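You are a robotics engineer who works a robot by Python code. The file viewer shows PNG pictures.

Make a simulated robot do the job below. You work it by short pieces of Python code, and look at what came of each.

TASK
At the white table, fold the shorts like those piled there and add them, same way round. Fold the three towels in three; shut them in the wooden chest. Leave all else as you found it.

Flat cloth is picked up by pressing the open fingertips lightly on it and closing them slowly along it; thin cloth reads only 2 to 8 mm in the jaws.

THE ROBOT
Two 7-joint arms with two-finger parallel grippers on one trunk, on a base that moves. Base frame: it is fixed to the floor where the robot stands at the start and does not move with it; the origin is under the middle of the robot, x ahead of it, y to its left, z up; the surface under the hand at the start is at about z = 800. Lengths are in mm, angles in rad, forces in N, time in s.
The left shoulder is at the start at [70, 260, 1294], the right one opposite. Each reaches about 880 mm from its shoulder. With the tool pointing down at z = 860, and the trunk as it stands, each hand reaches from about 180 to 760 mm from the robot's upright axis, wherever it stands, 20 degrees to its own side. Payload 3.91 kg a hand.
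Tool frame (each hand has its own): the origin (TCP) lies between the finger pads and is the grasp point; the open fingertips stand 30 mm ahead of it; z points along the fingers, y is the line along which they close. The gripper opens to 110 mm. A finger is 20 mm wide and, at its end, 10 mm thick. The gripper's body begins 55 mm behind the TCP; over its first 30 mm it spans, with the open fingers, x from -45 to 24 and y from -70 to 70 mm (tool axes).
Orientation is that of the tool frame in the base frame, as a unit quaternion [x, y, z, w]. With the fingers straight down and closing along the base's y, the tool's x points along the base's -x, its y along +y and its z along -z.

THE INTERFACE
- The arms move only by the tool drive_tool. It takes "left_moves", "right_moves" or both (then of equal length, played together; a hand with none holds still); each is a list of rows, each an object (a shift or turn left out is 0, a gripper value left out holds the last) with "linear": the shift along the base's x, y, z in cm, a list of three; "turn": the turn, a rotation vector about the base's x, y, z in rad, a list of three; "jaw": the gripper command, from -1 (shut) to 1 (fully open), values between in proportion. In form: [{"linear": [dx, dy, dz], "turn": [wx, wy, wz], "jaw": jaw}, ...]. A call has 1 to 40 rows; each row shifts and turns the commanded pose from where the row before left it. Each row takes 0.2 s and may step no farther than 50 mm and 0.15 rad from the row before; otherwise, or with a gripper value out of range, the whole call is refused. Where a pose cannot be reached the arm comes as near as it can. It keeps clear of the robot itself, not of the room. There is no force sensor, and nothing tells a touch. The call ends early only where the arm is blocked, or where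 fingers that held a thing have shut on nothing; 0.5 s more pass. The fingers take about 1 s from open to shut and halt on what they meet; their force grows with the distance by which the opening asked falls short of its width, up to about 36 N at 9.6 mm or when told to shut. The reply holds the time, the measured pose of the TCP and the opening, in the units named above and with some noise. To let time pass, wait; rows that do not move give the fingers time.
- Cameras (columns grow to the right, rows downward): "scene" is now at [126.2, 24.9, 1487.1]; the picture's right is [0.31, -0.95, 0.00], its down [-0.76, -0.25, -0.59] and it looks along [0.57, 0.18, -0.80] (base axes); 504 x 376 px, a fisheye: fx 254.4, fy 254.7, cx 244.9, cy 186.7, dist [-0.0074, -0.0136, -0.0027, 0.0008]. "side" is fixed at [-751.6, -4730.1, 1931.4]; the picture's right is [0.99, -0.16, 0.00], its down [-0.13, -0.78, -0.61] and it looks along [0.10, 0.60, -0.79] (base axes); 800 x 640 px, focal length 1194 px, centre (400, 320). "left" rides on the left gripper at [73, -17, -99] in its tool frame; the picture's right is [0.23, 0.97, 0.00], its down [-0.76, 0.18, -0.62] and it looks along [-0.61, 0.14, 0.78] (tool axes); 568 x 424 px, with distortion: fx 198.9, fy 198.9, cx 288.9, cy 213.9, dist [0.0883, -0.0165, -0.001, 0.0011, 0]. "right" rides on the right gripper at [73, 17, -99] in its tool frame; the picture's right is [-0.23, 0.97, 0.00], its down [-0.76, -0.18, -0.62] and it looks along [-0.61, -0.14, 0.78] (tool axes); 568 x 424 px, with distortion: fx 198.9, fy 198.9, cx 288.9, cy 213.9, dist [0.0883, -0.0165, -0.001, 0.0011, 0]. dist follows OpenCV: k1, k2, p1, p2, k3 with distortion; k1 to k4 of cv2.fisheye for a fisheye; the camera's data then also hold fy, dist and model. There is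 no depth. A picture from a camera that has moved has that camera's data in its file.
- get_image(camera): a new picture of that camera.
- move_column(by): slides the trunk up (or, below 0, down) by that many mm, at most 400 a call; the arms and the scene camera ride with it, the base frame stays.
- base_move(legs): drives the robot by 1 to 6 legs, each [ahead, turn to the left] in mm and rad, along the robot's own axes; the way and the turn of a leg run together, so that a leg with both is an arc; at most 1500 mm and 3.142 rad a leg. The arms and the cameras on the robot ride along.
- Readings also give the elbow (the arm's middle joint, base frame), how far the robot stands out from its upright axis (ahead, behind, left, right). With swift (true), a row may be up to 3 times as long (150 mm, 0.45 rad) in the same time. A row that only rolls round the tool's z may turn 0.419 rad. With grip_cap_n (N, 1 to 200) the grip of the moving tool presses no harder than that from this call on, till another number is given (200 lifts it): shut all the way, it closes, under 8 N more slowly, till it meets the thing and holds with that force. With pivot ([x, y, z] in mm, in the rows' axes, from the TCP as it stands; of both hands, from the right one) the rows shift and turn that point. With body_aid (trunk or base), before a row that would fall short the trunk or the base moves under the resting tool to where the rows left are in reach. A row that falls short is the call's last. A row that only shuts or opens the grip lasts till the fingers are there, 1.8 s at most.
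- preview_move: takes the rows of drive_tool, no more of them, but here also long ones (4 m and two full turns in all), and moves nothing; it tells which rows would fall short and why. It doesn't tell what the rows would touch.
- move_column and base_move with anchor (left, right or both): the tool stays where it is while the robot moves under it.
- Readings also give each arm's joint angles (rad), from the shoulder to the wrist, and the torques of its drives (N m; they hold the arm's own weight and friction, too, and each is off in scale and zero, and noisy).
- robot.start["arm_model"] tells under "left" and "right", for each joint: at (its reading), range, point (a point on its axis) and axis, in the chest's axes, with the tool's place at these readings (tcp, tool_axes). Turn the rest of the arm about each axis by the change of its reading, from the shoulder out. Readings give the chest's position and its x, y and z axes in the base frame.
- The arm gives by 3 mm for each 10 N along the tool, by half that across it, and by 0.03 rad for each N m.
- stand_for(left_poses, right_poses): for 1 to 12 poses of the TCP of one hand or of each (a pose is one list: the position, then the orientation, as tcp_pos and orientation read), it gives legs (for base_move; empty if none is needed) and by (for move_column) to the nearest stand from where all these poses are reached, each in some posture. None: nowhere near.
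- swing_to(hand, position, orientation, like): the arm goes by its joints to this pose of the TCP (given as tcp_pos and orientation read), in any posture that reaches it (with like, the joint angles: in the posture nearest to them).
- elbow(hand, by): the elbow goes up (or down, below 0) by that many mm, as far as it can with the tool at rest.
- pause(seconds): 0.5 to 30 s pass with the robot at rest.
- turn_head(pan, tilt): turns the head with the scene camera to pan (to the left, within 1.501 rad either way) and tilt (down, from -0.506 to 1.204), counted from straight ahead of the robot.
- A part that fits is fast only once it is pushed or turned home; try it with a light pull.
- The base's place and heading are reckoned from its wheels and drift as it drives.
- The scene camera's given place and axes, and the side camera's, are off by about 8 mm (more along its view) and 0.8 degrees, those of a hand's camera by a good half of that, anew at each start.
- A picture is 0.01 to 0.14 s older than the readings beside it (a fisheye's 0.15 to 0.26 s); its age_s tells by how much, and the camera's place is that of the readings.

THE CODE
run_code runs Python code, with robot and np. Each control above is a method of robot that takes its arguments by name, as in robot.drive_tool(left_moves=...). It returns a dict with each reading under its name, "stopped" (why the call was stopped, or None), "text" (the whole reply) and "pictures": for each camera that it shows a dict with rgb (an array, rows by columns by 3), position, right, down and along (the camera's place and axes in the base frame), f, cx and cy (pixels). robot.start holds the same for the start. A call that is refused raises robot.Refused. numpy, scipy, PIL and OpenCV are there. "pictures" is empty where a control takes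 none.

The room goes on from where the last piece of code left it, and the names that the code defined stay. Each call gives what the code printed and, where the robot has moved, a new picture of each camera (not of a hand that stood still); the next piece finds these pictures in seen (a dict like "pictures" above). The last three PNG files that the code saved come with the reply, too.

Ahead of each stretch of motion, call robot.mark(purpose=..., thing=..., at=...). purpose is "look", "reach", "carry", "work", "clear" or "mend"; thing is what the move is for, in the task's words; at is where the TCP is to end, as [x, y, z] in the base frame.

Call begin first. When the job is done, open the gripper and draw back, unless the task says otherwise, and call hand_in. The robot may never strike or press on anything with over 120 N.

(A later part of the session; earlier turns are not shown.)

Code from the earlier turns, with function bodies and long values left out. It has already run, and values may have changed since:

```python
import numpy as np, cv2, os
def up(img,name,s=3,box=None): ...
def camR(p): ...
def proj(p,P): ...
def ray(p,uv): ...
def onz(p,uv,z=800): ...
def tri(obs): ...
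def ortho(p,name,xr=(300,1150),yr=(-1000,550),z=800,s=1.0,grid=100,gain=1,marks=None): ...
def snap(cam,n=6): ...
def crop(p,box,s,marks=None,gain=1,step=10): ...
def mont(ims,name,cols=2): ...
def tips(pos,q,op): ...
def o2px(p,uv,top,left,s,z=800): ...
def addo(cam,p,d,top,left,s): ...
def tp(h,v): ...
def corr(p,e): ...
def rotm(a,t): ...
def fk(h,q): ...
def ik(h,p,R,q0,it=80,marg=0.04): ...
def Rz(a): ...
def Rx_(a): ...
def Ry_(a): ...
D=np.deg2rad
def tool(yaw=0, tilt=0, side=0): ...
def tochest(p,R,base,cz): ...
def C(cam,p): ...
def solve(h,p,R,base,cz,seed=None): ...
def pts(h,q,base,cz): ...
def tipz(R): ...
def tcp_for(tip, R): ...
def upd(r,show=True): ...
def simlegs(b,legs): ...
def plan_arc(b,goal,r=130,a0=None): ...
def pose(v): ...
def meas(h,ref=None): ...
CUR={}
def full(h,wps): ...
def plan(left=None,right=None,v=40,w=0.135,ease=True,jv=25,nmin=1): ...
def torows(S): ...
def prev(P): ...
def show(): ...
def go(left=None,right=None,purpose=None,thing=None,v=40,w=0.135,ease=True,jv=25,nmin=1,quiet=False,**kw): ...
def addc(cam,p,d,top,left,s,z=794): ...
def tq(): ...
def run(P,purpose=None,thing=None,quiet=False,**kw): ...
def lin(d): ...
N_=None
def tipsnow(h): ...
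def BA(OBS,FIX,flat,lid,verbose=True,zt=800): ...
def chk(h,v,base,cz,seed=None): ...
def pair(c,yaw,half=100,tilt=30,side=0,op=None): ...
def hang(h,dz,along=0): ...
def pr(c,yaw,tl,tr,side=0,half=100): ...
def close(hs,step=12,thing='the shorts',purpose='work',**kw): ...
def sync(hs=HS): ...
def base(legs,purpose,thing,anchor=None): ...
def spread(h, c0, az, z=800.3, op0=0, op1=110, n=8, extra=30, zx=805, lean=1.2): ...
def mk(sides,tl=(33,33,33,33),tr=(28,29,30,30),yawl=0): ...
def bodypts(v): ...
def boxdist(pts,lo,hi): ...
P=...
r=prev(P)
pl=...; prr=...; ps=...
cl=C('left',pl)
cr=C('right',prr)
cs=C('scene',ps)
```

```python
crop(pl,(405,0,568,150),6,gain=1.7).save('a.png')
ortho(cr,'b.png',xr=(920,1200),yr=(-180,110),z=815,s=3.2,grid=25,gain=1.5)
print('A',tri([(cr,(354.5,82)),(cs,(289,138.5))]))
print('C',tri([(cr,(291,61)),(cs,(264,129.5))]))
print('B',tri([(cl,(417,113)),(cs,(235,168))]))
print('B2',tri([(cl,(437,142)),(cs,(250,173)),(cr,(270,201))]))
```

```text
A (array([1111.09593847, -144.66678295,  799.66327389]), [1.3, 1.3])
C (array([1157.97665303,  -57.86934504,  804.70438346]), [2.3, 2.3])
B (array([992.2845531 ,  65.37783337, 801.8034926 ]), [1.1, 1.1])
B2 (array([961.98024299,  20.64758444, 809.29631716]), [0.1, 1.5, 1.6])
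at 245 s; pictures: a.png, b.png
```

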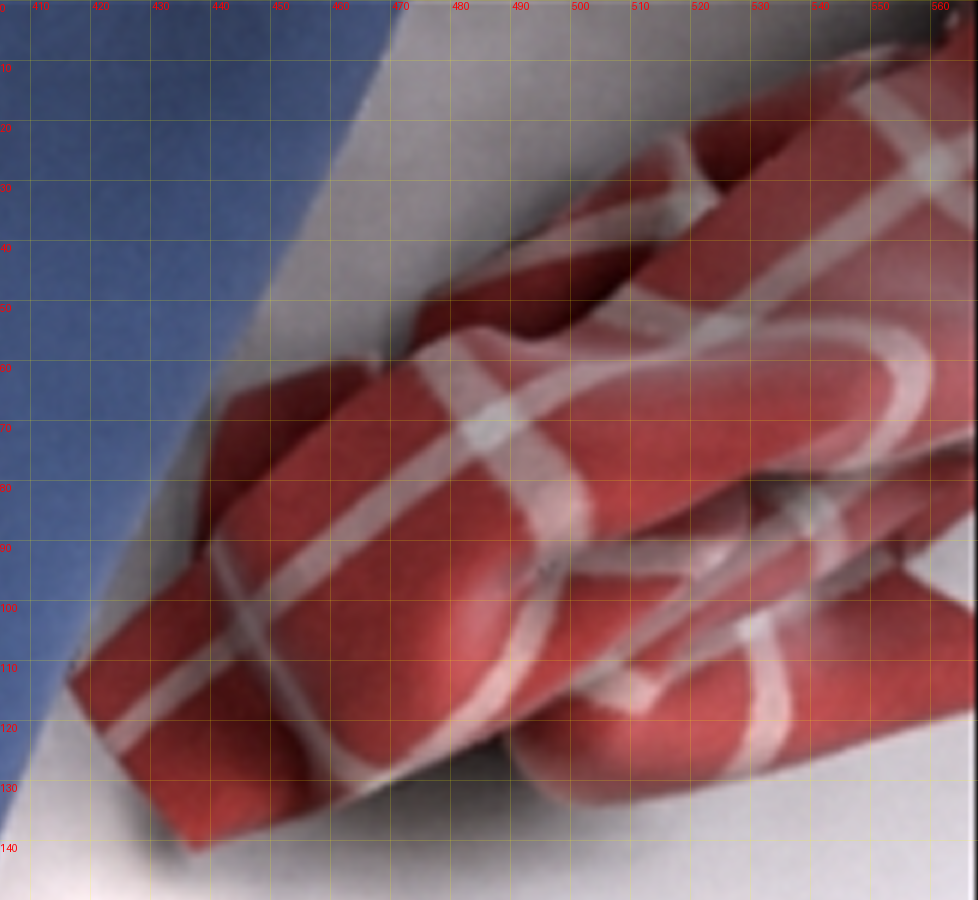

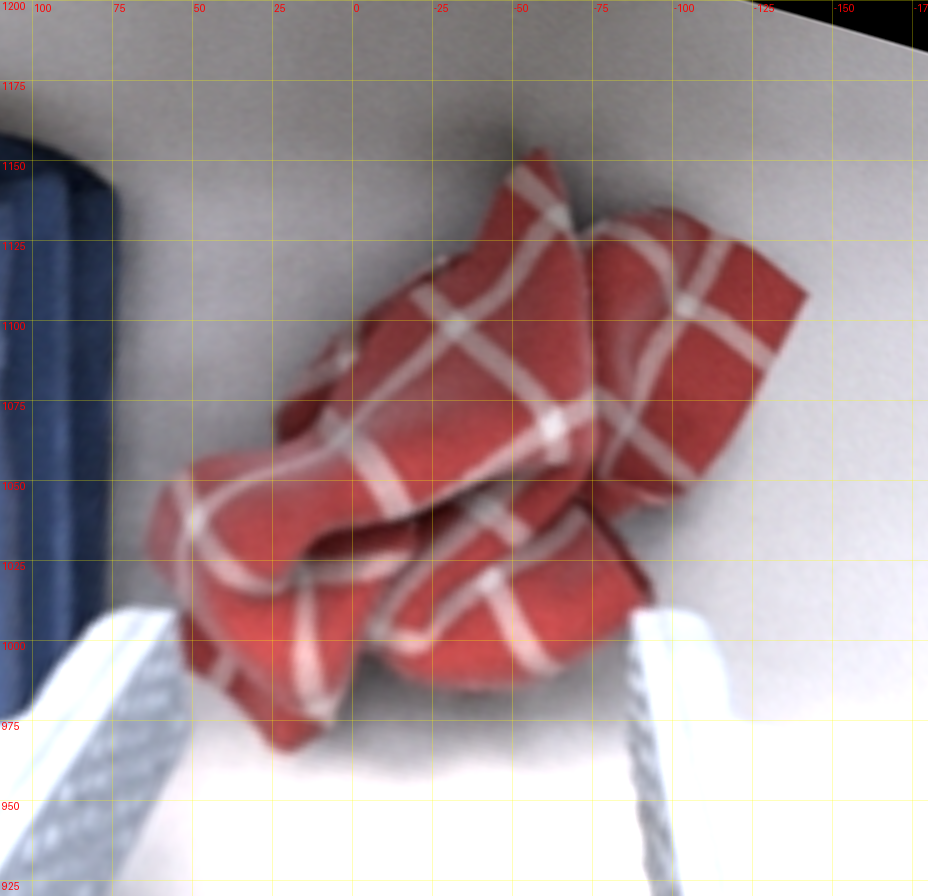

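```python
A=np.array([1111,-144.7]); u=np.array([-0.27,0.96]); c=A+19*u
P=plan(right=[(c[0]-8,c[1]+5,880,16,22,0,50),(c[0]-4,c[1],835,16,22,0,50)],v=35)
r=prev(P); print(r['text'][:200])
if 'every row is in reach' in r['text']:
    run(P,'reach','a corner of the red towel')
    p1=snap('right',2); c1=C('right',p1)
    ortho(c1,'a.png',xr=(1020,1180),yr=(-200,-40),z=802,s=5,grid=10,gain=1.5)
```

```text
8 rows; every row is in reach
every row is in reach
t 247.5 8 rows cz 1294.9
  left tip [901.4, 253.0, 991.4, -0.1, 15.6, -0.1, 60.5] err [-0.2, 0.0, 0.1, 0.0, 0.0, 0.0] q [1.78, 0.26, -1.96, 1.84, -1.16, -0.16, -0.11] elb [771.0, 466.0, 1362.0]
  right tip [1102.5, -126.2, 835.1, 16.0, 22.1, 0.2, 50.0] err [0.6, 0.2, 0.1, -0.0, 0.1, 0.2] q [1.44, 0.43, -2.14, 1.04, -0.64, -0.0, -1.02] elb [822.0, -257.0, 1234.0]
at 247 s; pictures: scene, right, side, a.png
```

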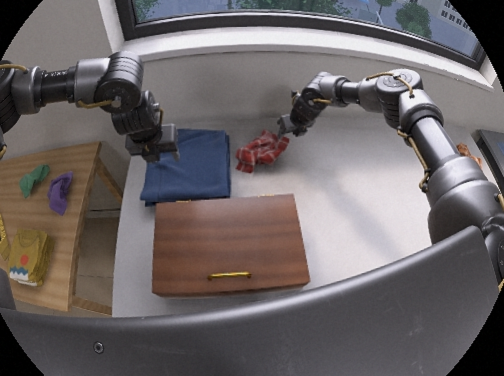

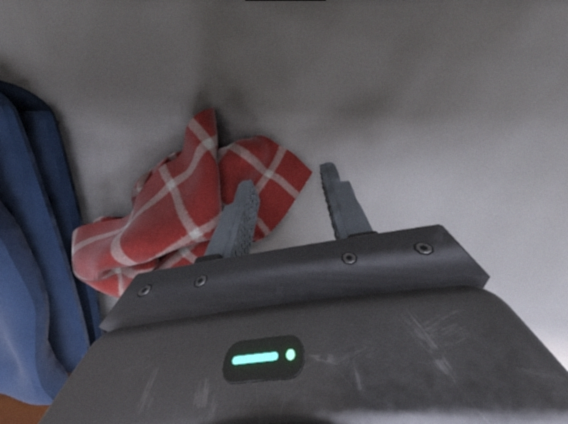

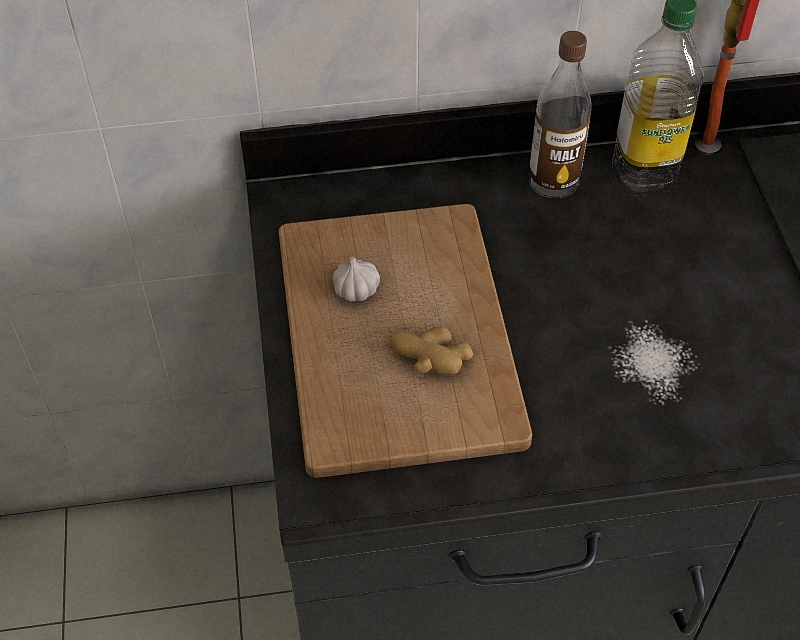

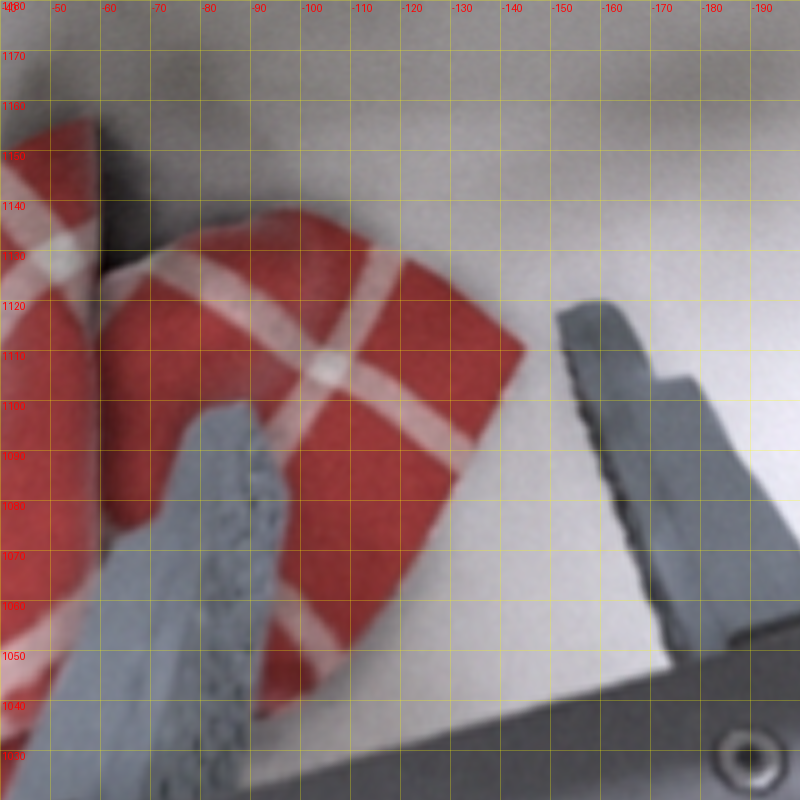

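```python
go(right=[(1112,-124.7,801.8,14,22,0,50)],purpose='reach',thing='a corner of the red towel',v=15)
close(['right'],step=12,thing='the red towel')
go(right=[(1095,-150,880,14,22,0,0)],purpose='work',thing='the red towel',v=30)
```

```text
t 248.6 4 rows cz 1295.0
  left tip [900.3, 253.3, 991.9, -0.1, 15.7, -0.1, 60.5] err [-1.2, 0.3, 0.6, -0.0, 0.1, 0.0] q [1.78, 0.26, -1.96, 1.84, -1.16, -0.16, -0.11] elb [771.0, 465.0, 1362.0]
  right tip [1111.7, -123.0, 804.9, 14.1, 21.9, 0.2, 50.0] err [-0.3, 1.7, 3.1, 0.1, -0.1, 0.2] q [1.37, 0.35, -2.14, 0.87, -0.61, 0.05, -1.03] elb [822.0, -230.0, 1205.0]
t 260.0 5 rows cz 1294.9
  left tip [900.6, 253.4, 991.8, -0.1, 15.7, -0.1, 60.5] err [-0.9, 0.4, 0.5, -0.0, 0.1, 0.0] q [1.78, 0.26, -1.96, 1.84, -1.16, -0.16, -0.11] elb [771.0, 466.0, 1362.0]
  right tip [1112.9, -122.4, 805.0, 14.2, 22.2, 0.0, 3.1] err [0.9, 2.3, 3.2, 0.2, 0.2, 0.0] q [1.37, 0.35, -2.14, 0.87, -0.61, 0.04, -1.03] elb [822.0, -230.0, 1205.0]
t 261.6 5 rows cz 1294.9
  left tip [901.5, 253.1, 991.3, -0.1, 15.6, -0.1, 60.5] err [-0.1, 0.1, 0.0, 0.0, 0.0, 0.0] q [1.78, 0.26, -1.96, 1.84, -1.16, -0.16, -0.11] elb [771.0, 466.0, 1362.0]
  right tip [1095.3, -149.2, 880.1, 14.2, 22.0, -0.1, 3.1] err [0.3, 0.8, 0.1, 0.2, -0.0, -0.1] q [1.54, 0.52, -2.1, 1.19, -0.72, -0.05, -0.98] elb [815.0, -290.0, 1267.0]
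at 262 s; pictures: scene, right, side
```

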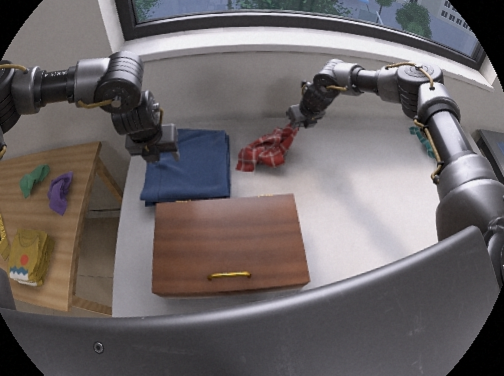

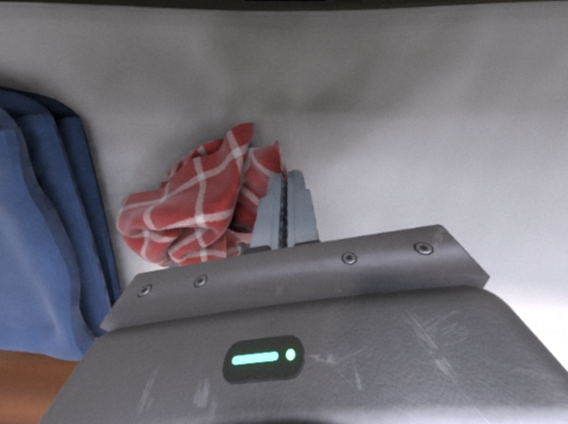

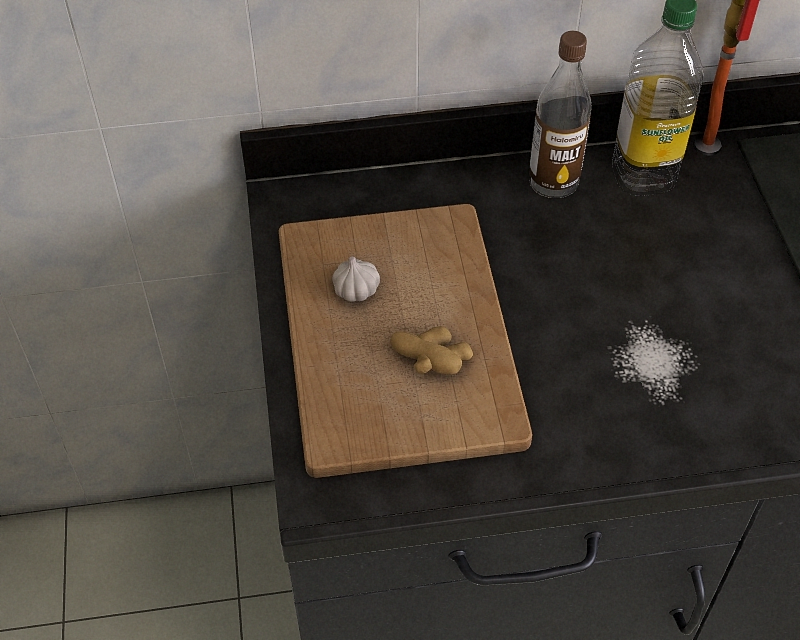

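```python
P=plan(right=[(1030,-130,1100,10,32,0,0),(900,-120,1380,5,55,0,0)],v=45)
r=prev(P); print(r['text'][:200])
if 'every row is in reach' in r['text']:
    run(P,'work','the red towel')
    robot.mark(purpose='look',thing='the red towel',at=[900,-120,1380])
    upd(robot.turn_head(pan=-0.4,tilt=0.6),False)
```

```text
14 rows; every row is in reach
every row is in reach
t 264.8 14 rows cz 1295.2
  left tip [901.4, 253.1, 991.2, -0.1, 15.6, -0.1, 60.5] err [-0.2, 0.1, -0.1, 0.0, 0.0, 0.0] q [1.78, 0.26, -1.96, 1.84, -1.16, -0.16, -0.11] elb [771.0, 466.0, 1362.0]
  right tip [900.7, -119.7, 1380.4, 4.9, 55.0, 0.2, 3.1] err [0.7, 0.3, 0.4, -0.1, -0.0, 0.2] q [2.71, 0.72, -1.91, 2.33, -1.32, -0.05, 0.02] elb [617.0, -370.0, 1568.0]
at 266 s; pictures: scene, right, side
```

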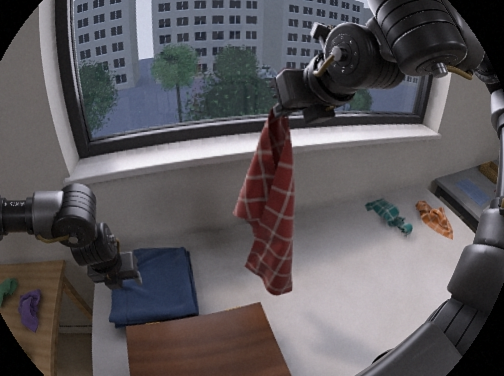

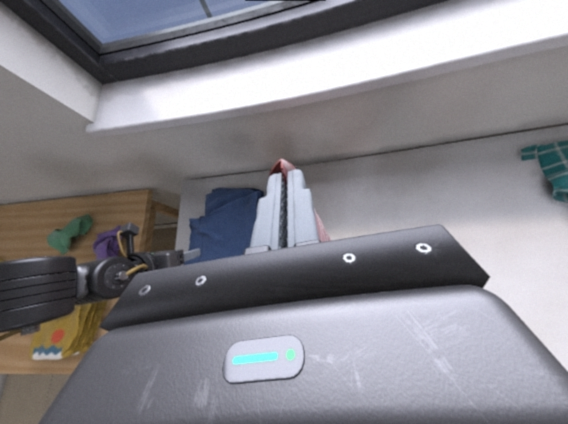

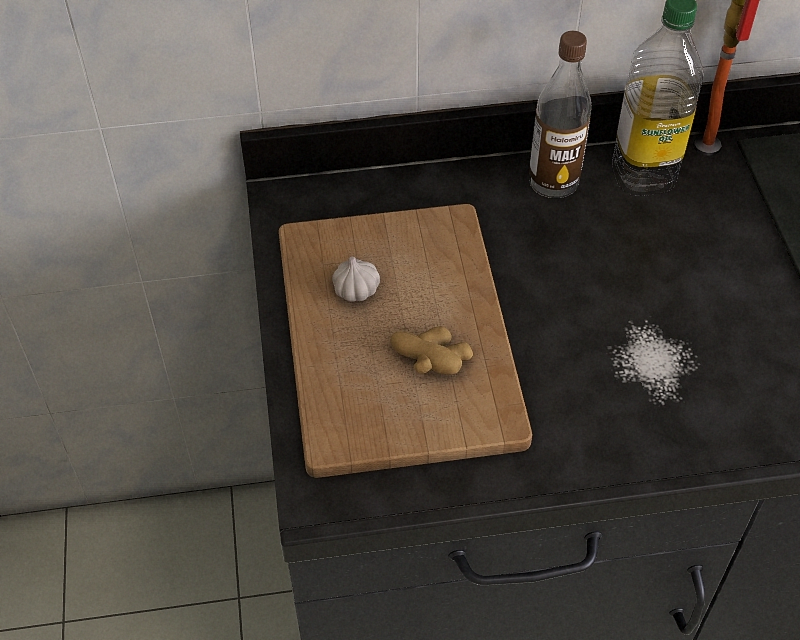

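```python
ps=snap('scene',2); cs=C('scene',ps)
crop(ps,(210,95,330,305),5,gain=1.5).save('a.png')
print(ps['position'])
def ony(c,uv,axis,val):
    o,d=c['position'] if 'position' in c else None,None
    return None
rr=ray(cs,(234,214)); print(rr)
for uv in [(234,214),(246,264),(279,295),(292,288),(276,110)]:
    print(uv,[np.round(onz(cs,uv,z)[0]).tolist() for z in (1150,1100,1050,1000,950,900)])
```

```text
[ 509.3   71.  1518.4]
[[ 0.72750517 -0.1912588  -0.65890538]]
(234, 214) [[915.0, -39.0, 1150.0], [971.0, -54.0, 1100.0], [1026.0, -68.0, 1050.0], [1081.0, -83.0, 1000.0], [1136.0, -97.0, 950.0], [1191.0, -112.0, 900.0]]
(246, 264) [[776.0, -23.0, 1150.0], [812.0, -35.0, 1100.0], [849.0, -47.0, 1050.0], [885.0, -60.0, 1000.0], [921.0, -72.0, 950.0], [958.0, -84.0, 900.0]]
(279, 295) [[696.0, -55.0, 1150.0], [721.0, -71.0, 1100.0], [747.0, -88.0, 1050.0], [772.0, -104.0, 1000.0], [798.0, -121.0, 950.0], [824.0, -138.0, 900.0]]
(292, 288) [[701.0, -81.0, 1150.0], [728.0, -101.0, 1100.0], [754.0, -121.0, 1050.0], [780.0, -141.0, 1000.0], [807.0, -162.0, 950.0], [833.0, -182.0, 900.0]]
(276, 110) [[1571.0, -425.0, 1150.0], [1715.0, -492.0, 1100.0], [1859.0, -558.0, 1050.0], [2003.0, -625.0, 1000.0], [2147.0, -691.0, 950.0], [2291.0, -758.0, 900.0]]
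at 269 s; pictures: a.png
```

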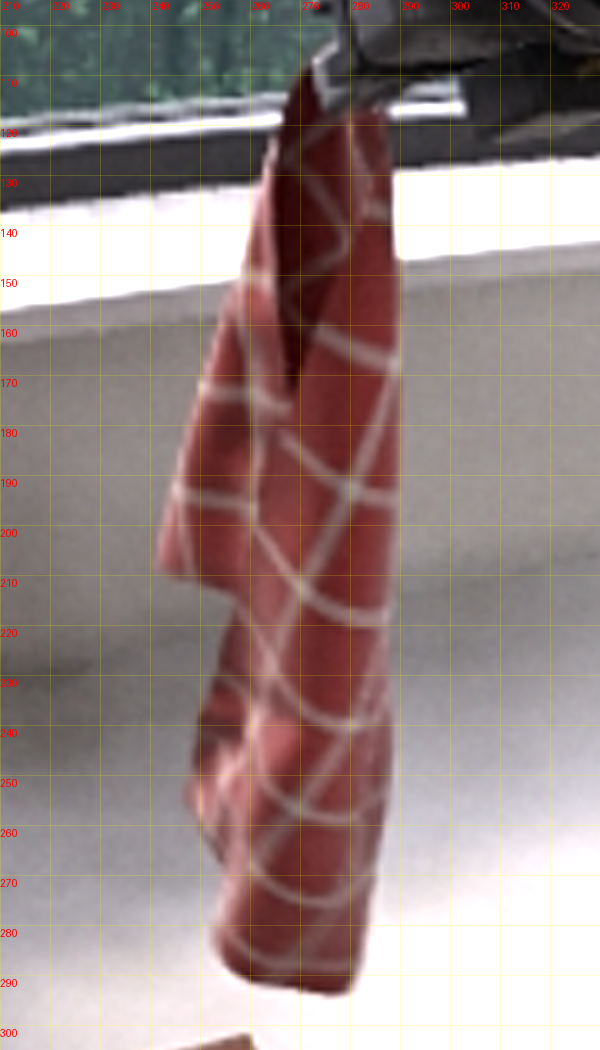

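```python
P=plan(left=[(850,200,1080,-35,45,0,60),(835,90,1165,-62,72,0,60)],v=40)
r=prev(P); print(r['text'][:200])
if 'every row is in reach' in r['text']:
    run(P,'reach','the second corner of the red towel')
    ps=snap('scene',1); pl=snap('left',1); cs=C('scene',ps); cl=C('left',pl)
    crop(ps,(200,95,330,305),5,gain=1.5).save('a.png')
    crop(pl,(200,0,380,240),4,gain=1.5).save('b.png')
```

```text
13 rows; every row is in reach
every row is in reach
t 275.4 13 rows cz 1293.1
  left tip [834.4, 89.7, 1165.5, -61.8, 72.0, 0.1, 60.5] err [-0.6, -0.3, 0.5, 0.2, 0.0, 0.1] q [1.42, 0.61, -1.52, 2.31, -0.35, -0.54, -1.51] elb [718.0, 581.0, 1247.0]
  right tip [900.8, -119.5, 1380.2, 5.0, 54.9, 0.1, 3.1] err [0.8, 0.5, 0.2, -0.0, -0.1, 0.1] q [2.72, 0.72, -1.91, 2.32, -1.32, -0.04, 0.01] elb [617.0, -370.0, 1566.0]
at 275 s; pictures: scene, left, side, a.png, b.png
```

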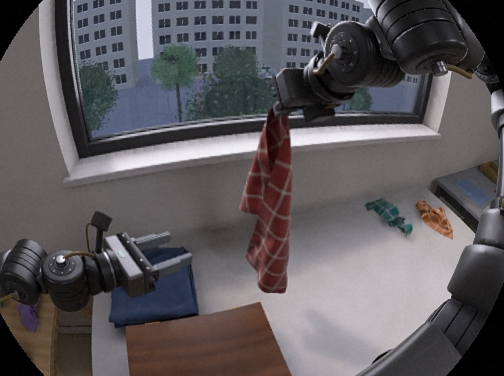

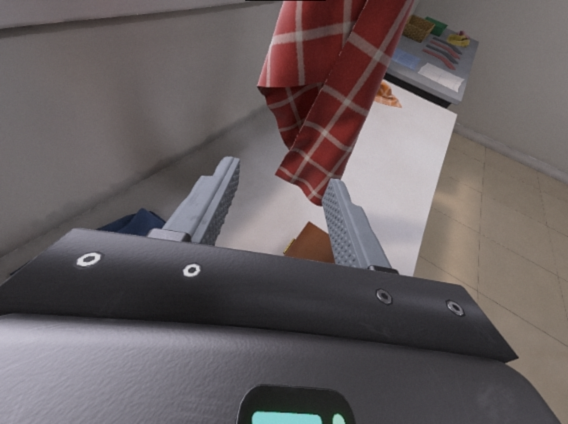

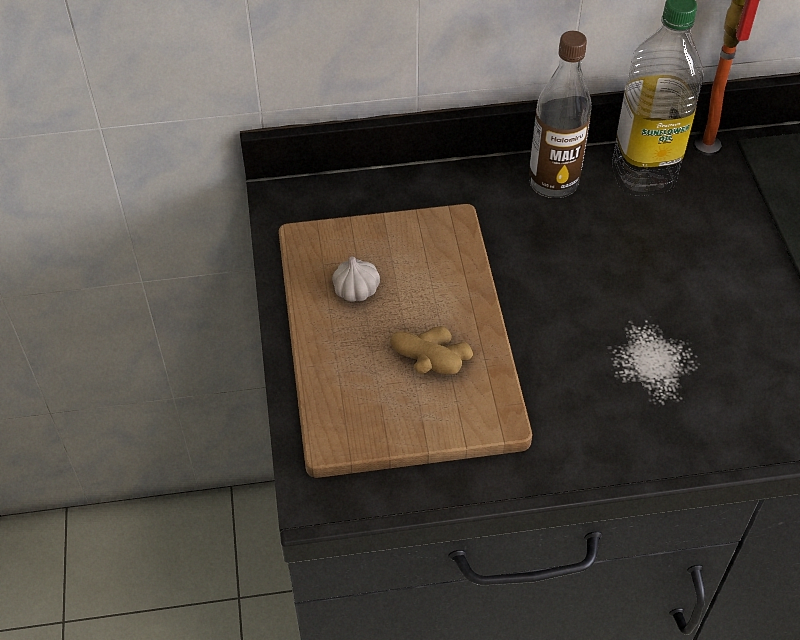

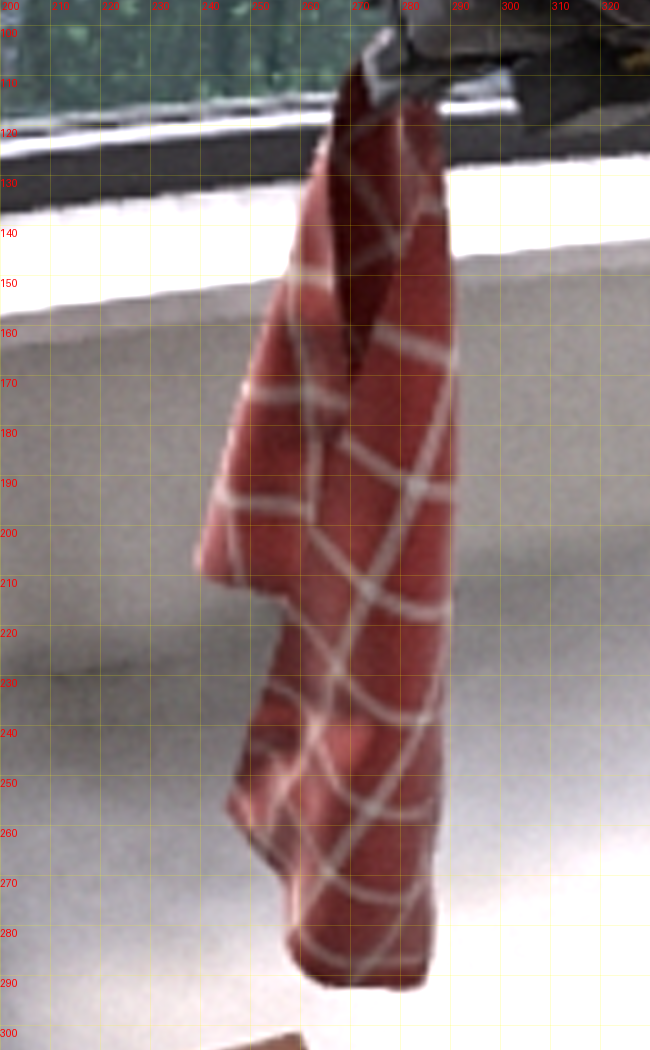

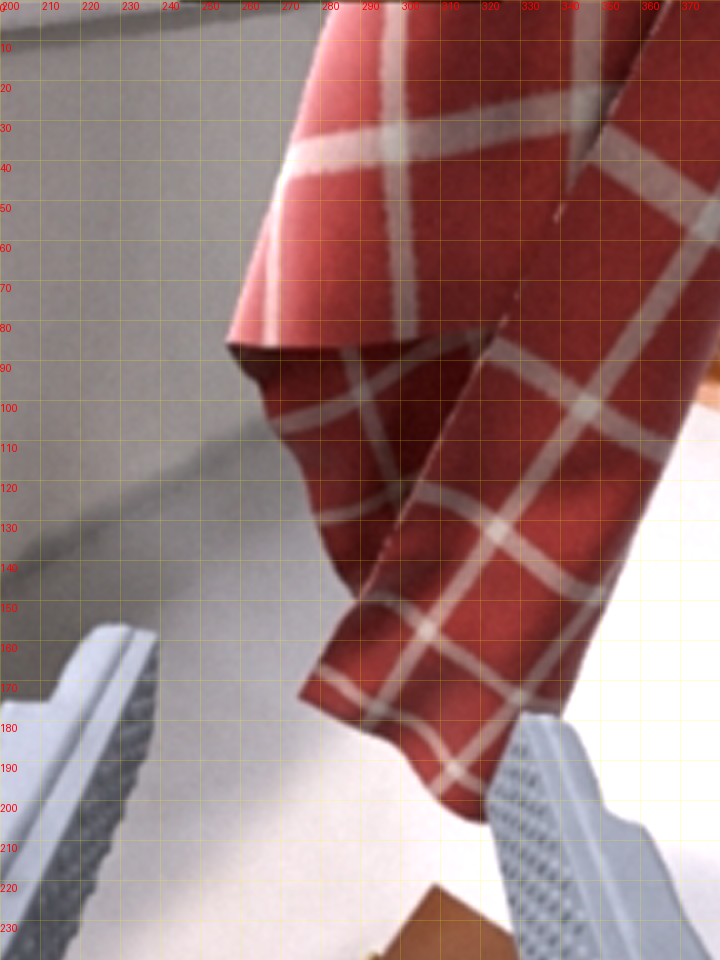

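```python
print('corner',tri([(cl,(274.5,174)),(cs,(245,256))]))
print('fold',tri([(cl,(257,86)),(cs,(239,209))]))
for a,b in [((347,101),(264,229)),((324,132),(257,247)),((377,54),(273,213))]:
    print(a,b,tri([(cl,a),(cs,b)]))
ims=[]
for i in range(4):
    p=robot.get_image(camera='left')['pictures']['left']
    ims.append(crop(p,(240,60,360,220),3,gain=1.5))
mont(ims,'a.png',4)
```

```text
corner (array([916.01076282, -67.03094826, 993.30744026]), [0.9, 0.9])
fold (array([ 964.57583972,  -64.25955891, 1121.83405581]), [4.1, 4.1])
(347, 101) (264, 229) (array([ 850.09901549,  -85.02818891, 1151.70584784]), [1.2, 1.2])
(324, 132) (257, 247) (array([ 854.63239952,  -73.70631641, 1105.08270936]), [8.2, 8.2])
(377, 54) (273, 213) (array([ 844.57734049,  -98.71639638, 1196.1967689 ]), [1.1, 1.1])
at 275 s; pictures: a.png
```

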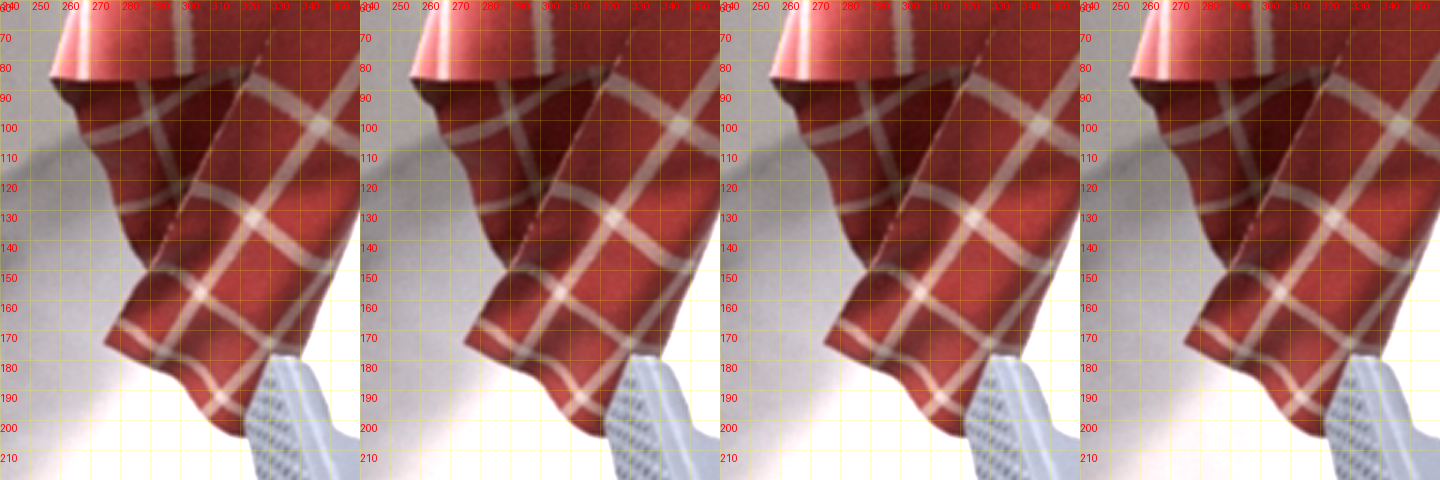

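```python
B=(367.5,95.6,0.097)
for yr in (60,70,80,90):
    print(yr,[round(float(chk('right',np.array((x,y,1380,yr,55,0,0.)),B,1294)[0]),1) for x,y in ((900,-120),(880,-60),(860,-40))])
for yl in (-60,-75,-90,-100):
    print(yl,[[round(float(chk('left',np.array((x,y,1000,yl,t,0,0.)),B,1294)[0]),1) for t in (55,70,85)] for x,y in ((851,-110),(831,-50),(811,-30))])
for a,b in [((293,178),(253,264)),((313,192),(258,280)),((313,192),(259,279)),((307,157),(257,248)),((324,132),(263,241))]:
    print(a,b,tri([(cl,a),(cs,b)]))
```

```text
60 [0.0, 0.0, 0.0]
70 [0.0, 0.0, 0.0]
80 [0.0, 0.0, 0.0]
90 [0.0, 0.0, 0.0]
-60 [[0.0, 0.0, 0.0], [0.0, 0.0, 0.0], [0.0, 0.0, 0.0]]
-75 [[0.0, 0.0, 0.0], [0.0, 0.0, 0.0], [0.0, 0.0, 0.0]]
-90 [[0.0, 0.0, 0.0], [0.0, 0.0, 0.0], [0.0, 0.0, 0.0]]
-100 [[0.0, 0.0, 0.0], [0.0, 0.0, 0.0], [0.0, 0.0, 0.0]]
(293, 178) (253, 264) (array([881.63493266, -77.75843209, 998.5162019 ]), [2.0, 2.0])
(313, 192) (258, 280) (array([834.47952483, -75.54718858, 995.53266945]), [3.9, 3.9])
(313, 192) (259, 279) (array([835.83516747, -78.29528853, 994.21499571]), [2.4, 2.4])
(307, 157) (257, 248) (array([ 875.00838361,  -82.40077809, 1058.12069615]), [4.0, 4.0])
(324, 132) (263, 241) (array([ 863.41383857,  -91.1978548 , 1099.71520635]), [1.4, 1.4])
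at 275 s; pictures: none, as the robot has not moved
```

```python
P=plan(left=[(825,70,1100,-72,72,0,50),(821,35,1022,-83,72,0,44)],right=[(890,-95,1380,45,55,0,0),(880,-70,1380,85,55,0,0)],v=30,w=0.085)
r=prev(P); print(r['text'][:200])
if 'every row is in reach' in r['text']:
    run(P,'reach','the second corner of the red towel')
```

```text
18 rows; every row is in reach
every row is in reach
t 280.1 18 rows cz 1295.4
  left tip [821.1, 34.9, 1022.5, -82.4, 72.0, -0.0, 44.4] err [0.1, -0.1, 0.5, 0.6, -0.0, -0.0] q [1.15, 0.48, -1.63, 1.92, -0.22, -0.04, -2.02] elb [716.0, 536.0, 1150.0]
  right tip [880.3, -69.5, 1380.1, 84.8, 55.0, -0.0, 3.1] err [0.3, 0.5, 0.1, -0.2, -0.0, -0.0] q [2.37, 1.02, -1.84, 1.83, -0.73, 0.83, -1.49] elb [650.0, -447.0, 1451.0]
at 280 s; pictures: scene, right, left, side
```

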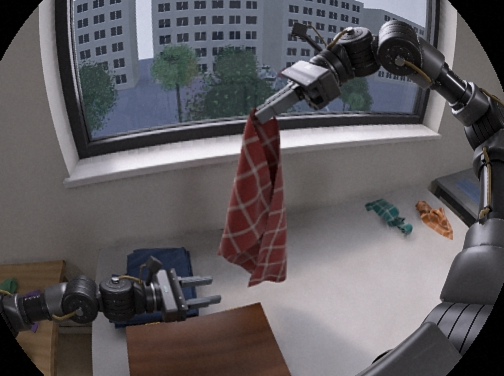

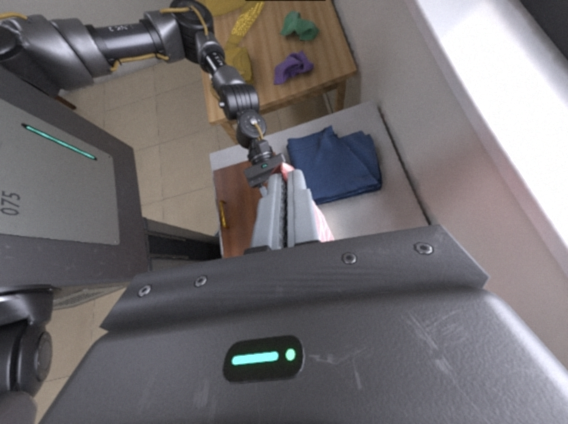

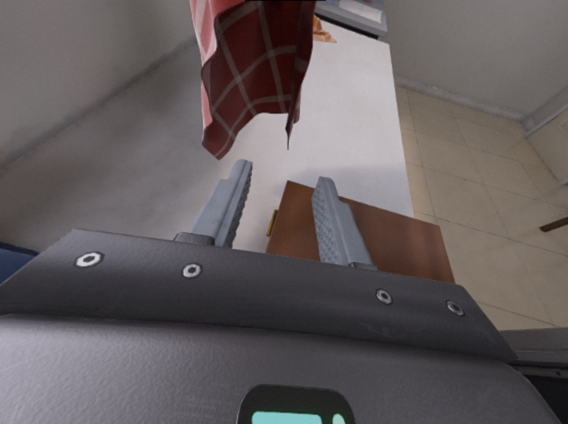

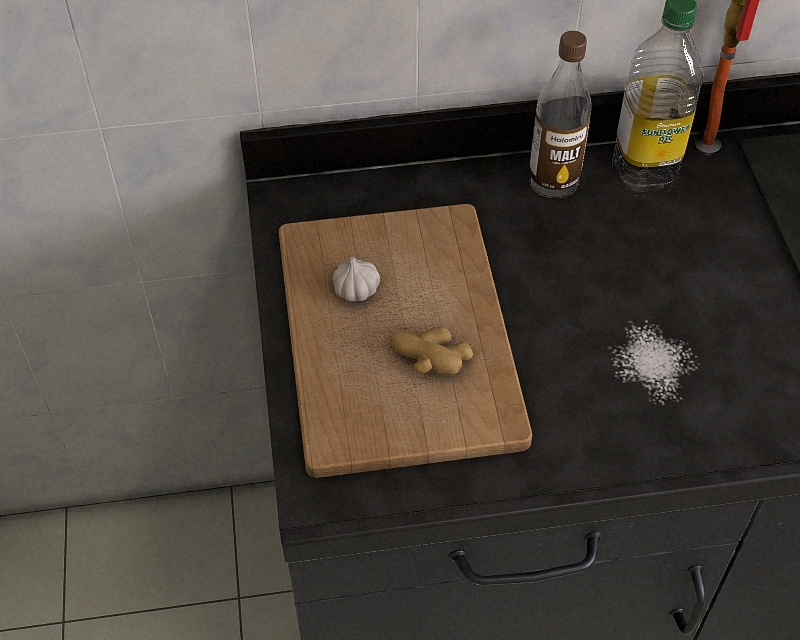

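```python
import time
time.sleep(2)
ps=snap('scene',1); pl=snap('left',1); cs=C('scene',ps); cl=C('left',pl)
crop(ps,(170,110,310,330),4,gain=1.5).save('a.png')
crop(pl,(200,0,400,240),4,gain=1.5).save('b.png')
```

```text
at 280 s; pictures: a.png, b.png
```

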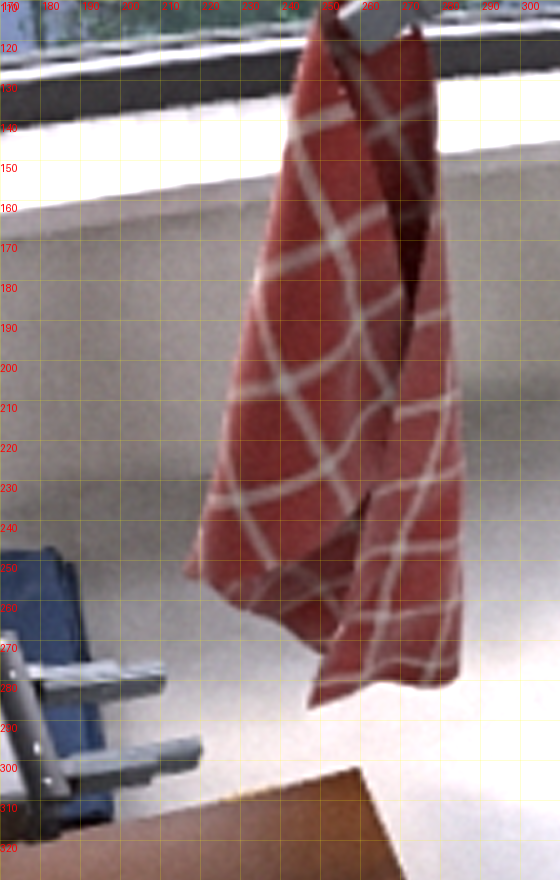

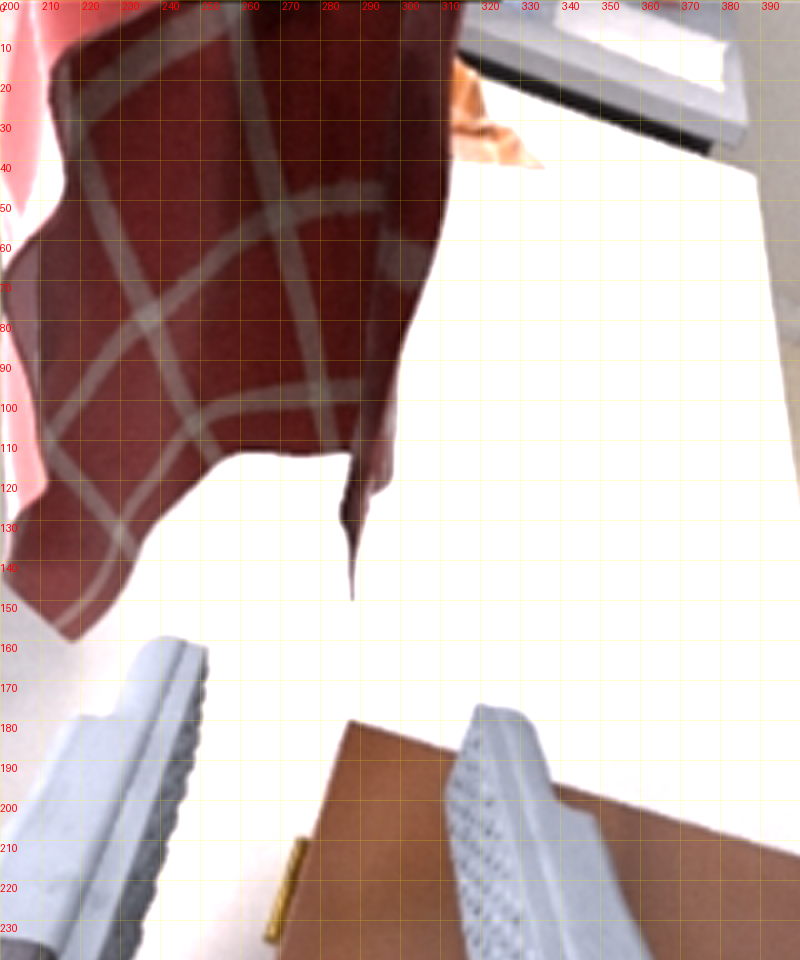

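```python
K,e=tri([(cl,(288,150)),(cs,(247,286.5))]); print(K,e)
print(tri([(cl,(293,123)),(cs,(261,281))]))
print('diag',tri([(cl,(218,160)),(cs,(255,275))]))
def onplane(c,uv,p0,n):
    o=np.array(ps['position']) if c is cs else None
    a=onz(c,uv,1000)[0]; b=onz(c,uv,900)[0]; d=b-a
    t=((np.array(p0)-a)@n)/(d@n); return a+t*d
n=np.array([np.cos(D(7)),np.sin(D(7)),0])
for uv in [(247,286.5),(251,277),(255,263),(259,247),(262,234),(262,280),(275,282)]:
    print(uv,np.round(onplane(cs,uv,K,n)))
```

```text
[825.77304421 -43.77051632 988.18077395] [0.3, 0.3]
(array([828.38974658, -80.40442356, 994.61761105]), [0.9, 0.9])
diag (array([ 930.79874008, -104.96838081,  875.5514273 ]), [3.5, 3.5])
(247, 286.5) [826. -44. 989.]
(251, 277) [ 827.  -53. 1025.]
(255, 263) [ 828.  -61. 1075.]
(259, 247) [ 829.  -68. 1125.]
(262, 234) [ 829.  -73. 1162.]
(262, 280) [831. -84. 993.]
(275, 282) [ 836. -124.  957.]
at 280 s; pictures: none, as the robot has not moved
```

```python
go(left=[(824,-20,1020,-84,72,0,40),(828.5,-75,1005,-84,72,0,30)],purpose='reach',thing='the second corner of the red towel',v=25)
pl=snap('left',1); crop(pl,(200,60,400,260),4,gain=1.5).save('a.png')
go(left=[(N_,N_,N_,N_,N_,N_,0)],purpose='work',thing='the red towel',jv=110)
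```

```text
t 282.0 6 rows cz 1295.2
  left tip [828.6, -75.1, 1005.3, -83.7, 72.0, -0.2, 30.4] err [0.1, -0.1, 0.3, 0.3, 0.0, -0.2] q [1.13, 0.18, -1.65, 1.69, -0.2, -0.08, -2.02] elb [747.0, 432.0, 1131.0]
  right tip [880.5, -69.5, 1380.2, 84.7, 55.1, -0.1, 3.1] err [0.5, 0.5, 0.2, -0.3, 0.1, -0.1] q [2.37, 1.02, -1.84, 1.83, -0.73, 0.83, -1.49] elb [650.0, -447.0, 1451.0]
t 282.8 1 rows cz 1295.2
  left tip [829.0, -75.1, 1005.1, -83.5, 72.0, -0.1, 1.8] err [0.5, -0.1, 0.1, 0.5, -0.0, -0.1] q [1.13, 0.18, -1.65, 1.68, -0.2, -0.08, -2.02] elb [747.0, 432.0, 1131.0]
  right tip [880.4, -69.6, 1380.1, 84.8, 55.0, -0.0, 3.1] err [0.4, 0.4, 0.1, -0.2, -0.0, -0.0] q [2.37, 1.02, -1.84, 1.83, -0.73, 0.83, -1.49] elb [650.0, -447.0, 1450.0]
at 283 s; pictures: scene, left, side, a.png
```

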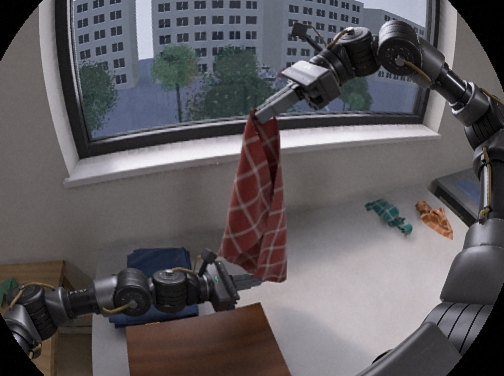

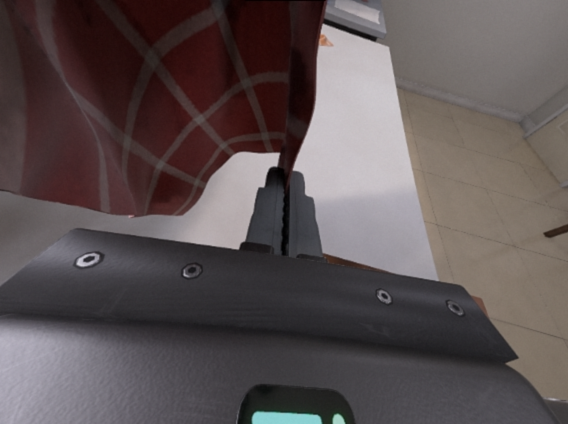

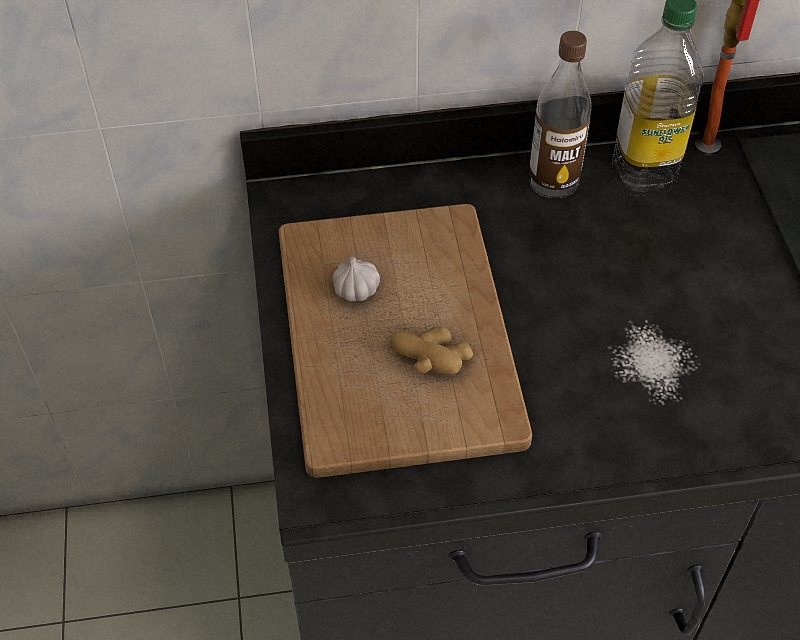

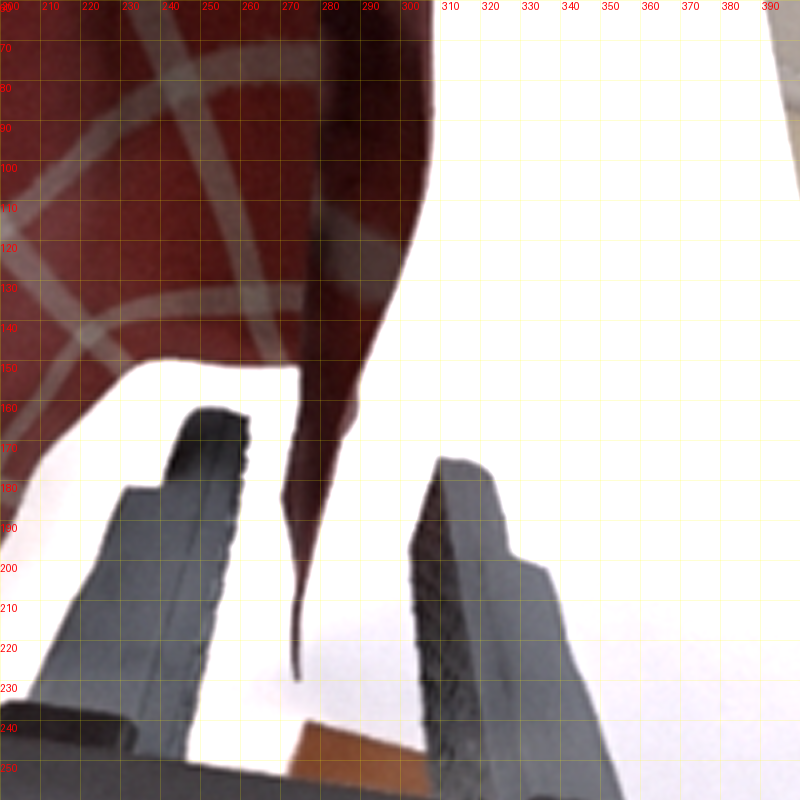

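```python
r0=CUR['right'][:3].copy(); l0=CUR['left'][:3].copy()
r1=np.array([868,-42,1260.]); d1=np.array([-np.sin(0.097),np.cos(0.097),0])
d0=(l0-r0)/np.linalg.norm(l0-r0)
wl=[];wr=[]
for s in (0.25,0.5,0.75,1.0):
    om=np.arccos(d0@d1); d=(np.sin((1-s)*om)*d0+np.sin(s*om)*d1)/np.sin(om)
    rp=r0+(r1-r0)*s; lp=rp+d*(366)
    wr.append((*rp,85+10*s,55-15*s,0,0)); wl.append((*lp,-84,72-42*s,0,0))
print(np.round(wl))
P=plan(left=wl,right=wr,v=38)
r=prev(P); print(r['text'][:300])
if 'every row is in reach' in r['text']:
    run(P,'work','the red towel')
```

```text
[[ 817.   72. 1015.  -84.   62.    0.    0.]
 [ 814.  198. 1064.  -84.   51.    0.    0.]
 [ 819.  286. 1151.  -84.   40.    0.    0.]
 [ 833.  322. 1260.  -84.   30.    0.    0.]]
16 rows; every row is in reach
every row is in reach
t 286.6 16 rows cz 1295.2
  left tip [832.2, 321.4, 1260.9, -83.9, 30.1, 0.4, 1.8] err [-0.4, -0.9, 0.9, 0.1, 0.1, 0.4] q [2.14, 0.78, -1.63, 1.89, -1.2, 0.66, -1.76] elb [633.0, 629.0, 1449.0]
  right tip [868.3, -39.9, 1260.4, 94.8, 40.0, -0.2, 2.8] err [0.3, 2.1, 0.4, -0.2, 0.0, -0.2] q [2.3, 0.87, -1.98, 1.93, -0.77, 0.73, -1.69] elb [693.0, -407.0, 1462.0]
at 287 s; pictures: scene, right, left, side
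```

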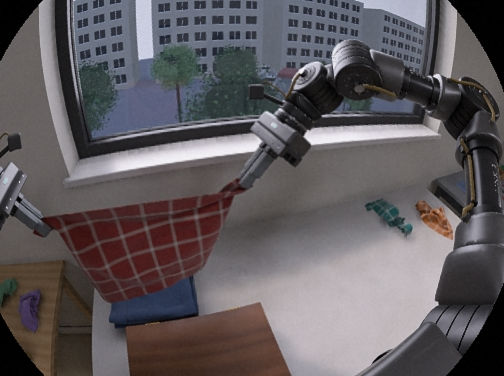

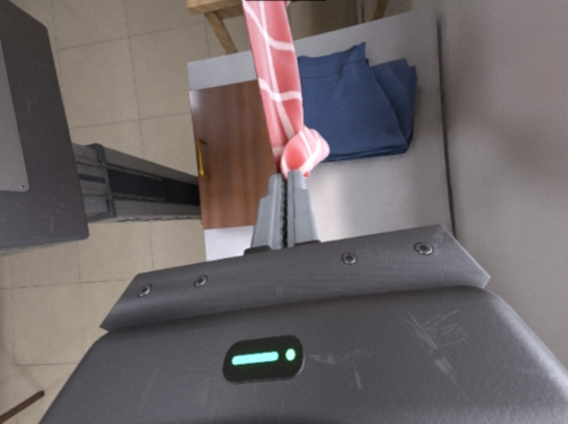

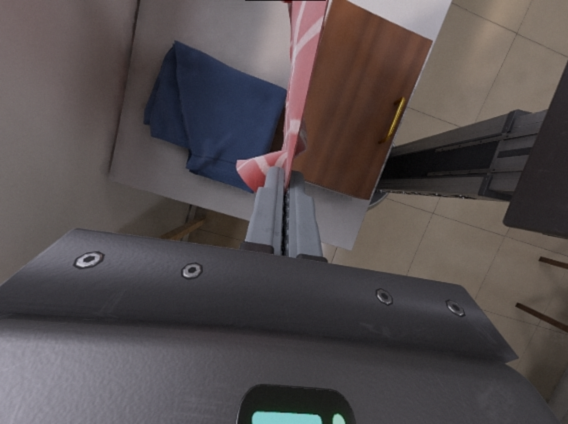

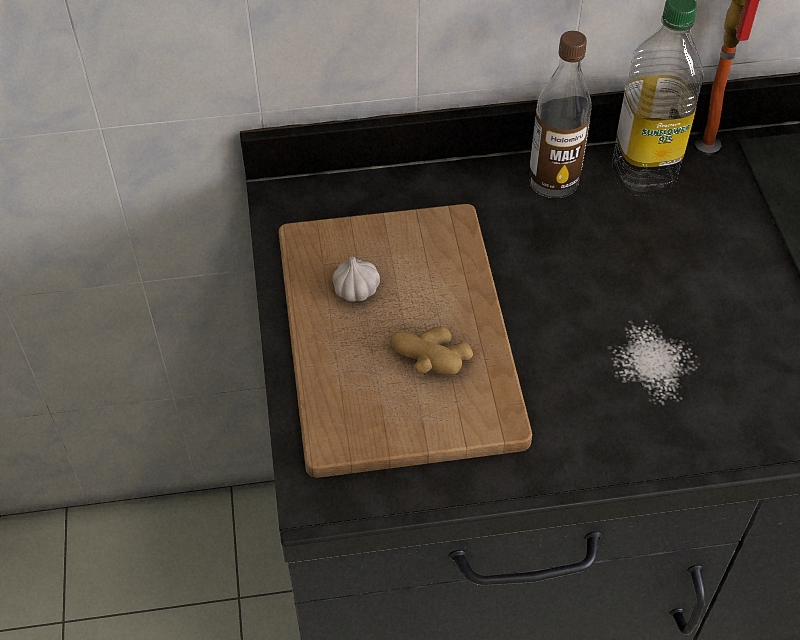

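```python
def uv(a): return np.array([np.cos(D(a)),np.sin(D(a))])
def E(h,p,z,yaw,tilt,side=0,B=(0,0,0),cz=1250): return int(round(float(chk(h,np.array((p[0],p[1],z,yaw,tilt,side,0.)),B,cz)[0])))
print([np.round(j['range'],2).tolist() for j in robot.start['arm_model']['left']['joints']] if 'joints' in robot.start['arm_model']['left'] else robot.start['arm_model']['left'].keys())
import time
for th,Cc in [(45,(520,0)),(50,(520,0)),(55,(500,0))]:
    e=uv(th); n=uv(th-90); Cc=np.array(Cc,float)
    for sg in (1,-1):
        out=[]
        for s,z in [(-220,1090),(-100,960),(20,860),(120,815)]:
            out.append((E('left',Cc+185*e+sg*s*n,z,th-180+15,15),E('right',Cc-185*e+sg*s*n,z,th,25)))
        print(th,sg,out)
    out=[]
    for a,z,yl,yr in [(195,802,th-45,th-135),(60,930,th-90,th-90),(-55,815,th-110,th-70),(-195,802,th-135,th-45),(-60,930,th-90,th-90),(55,815,th-70,th-110)]:
        out.append((E('left',Cc+a*e-125*n,z,yl,15),E('right',Cc+a*e+125*n,z,yr,15)))
    print('  folds',out)
```

```text
dict_keys(['at', 'range', 'point', 'axis', 'slides', 'tcp', 'tool_axes'])
45 1 [(0, 41), (0, 43), (0, 0), (52, 0)]
45 -1 [(95, 0), (9, 0), (0, 0), (0, 0)]
  folds [(0, 104), (0, 0), (0, 0), (0, 0), (0, 0), (0, 0)]
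50 1 [(0, 62), (0, 45), (0, 0), (40, 0)]
50 -1 [(86, 0), (0, 0), (0, 0), (0, 0)]
  folds [(0, 109), (0, 0), (0, 0), (0, 0), (0, 0), (0, 0)]
55 1 [(0, 89), (0, 58), (0, 0), (10, 0)]
55 -1 [(62, 0), (0, 0), (0, 0), (0, 0)]
  folds [(0, 105), (0, 0), (0, 0), (0, 0), (0, 0), (0, 0)]
at 287 s; pictures: none, as the robot has not moved
```

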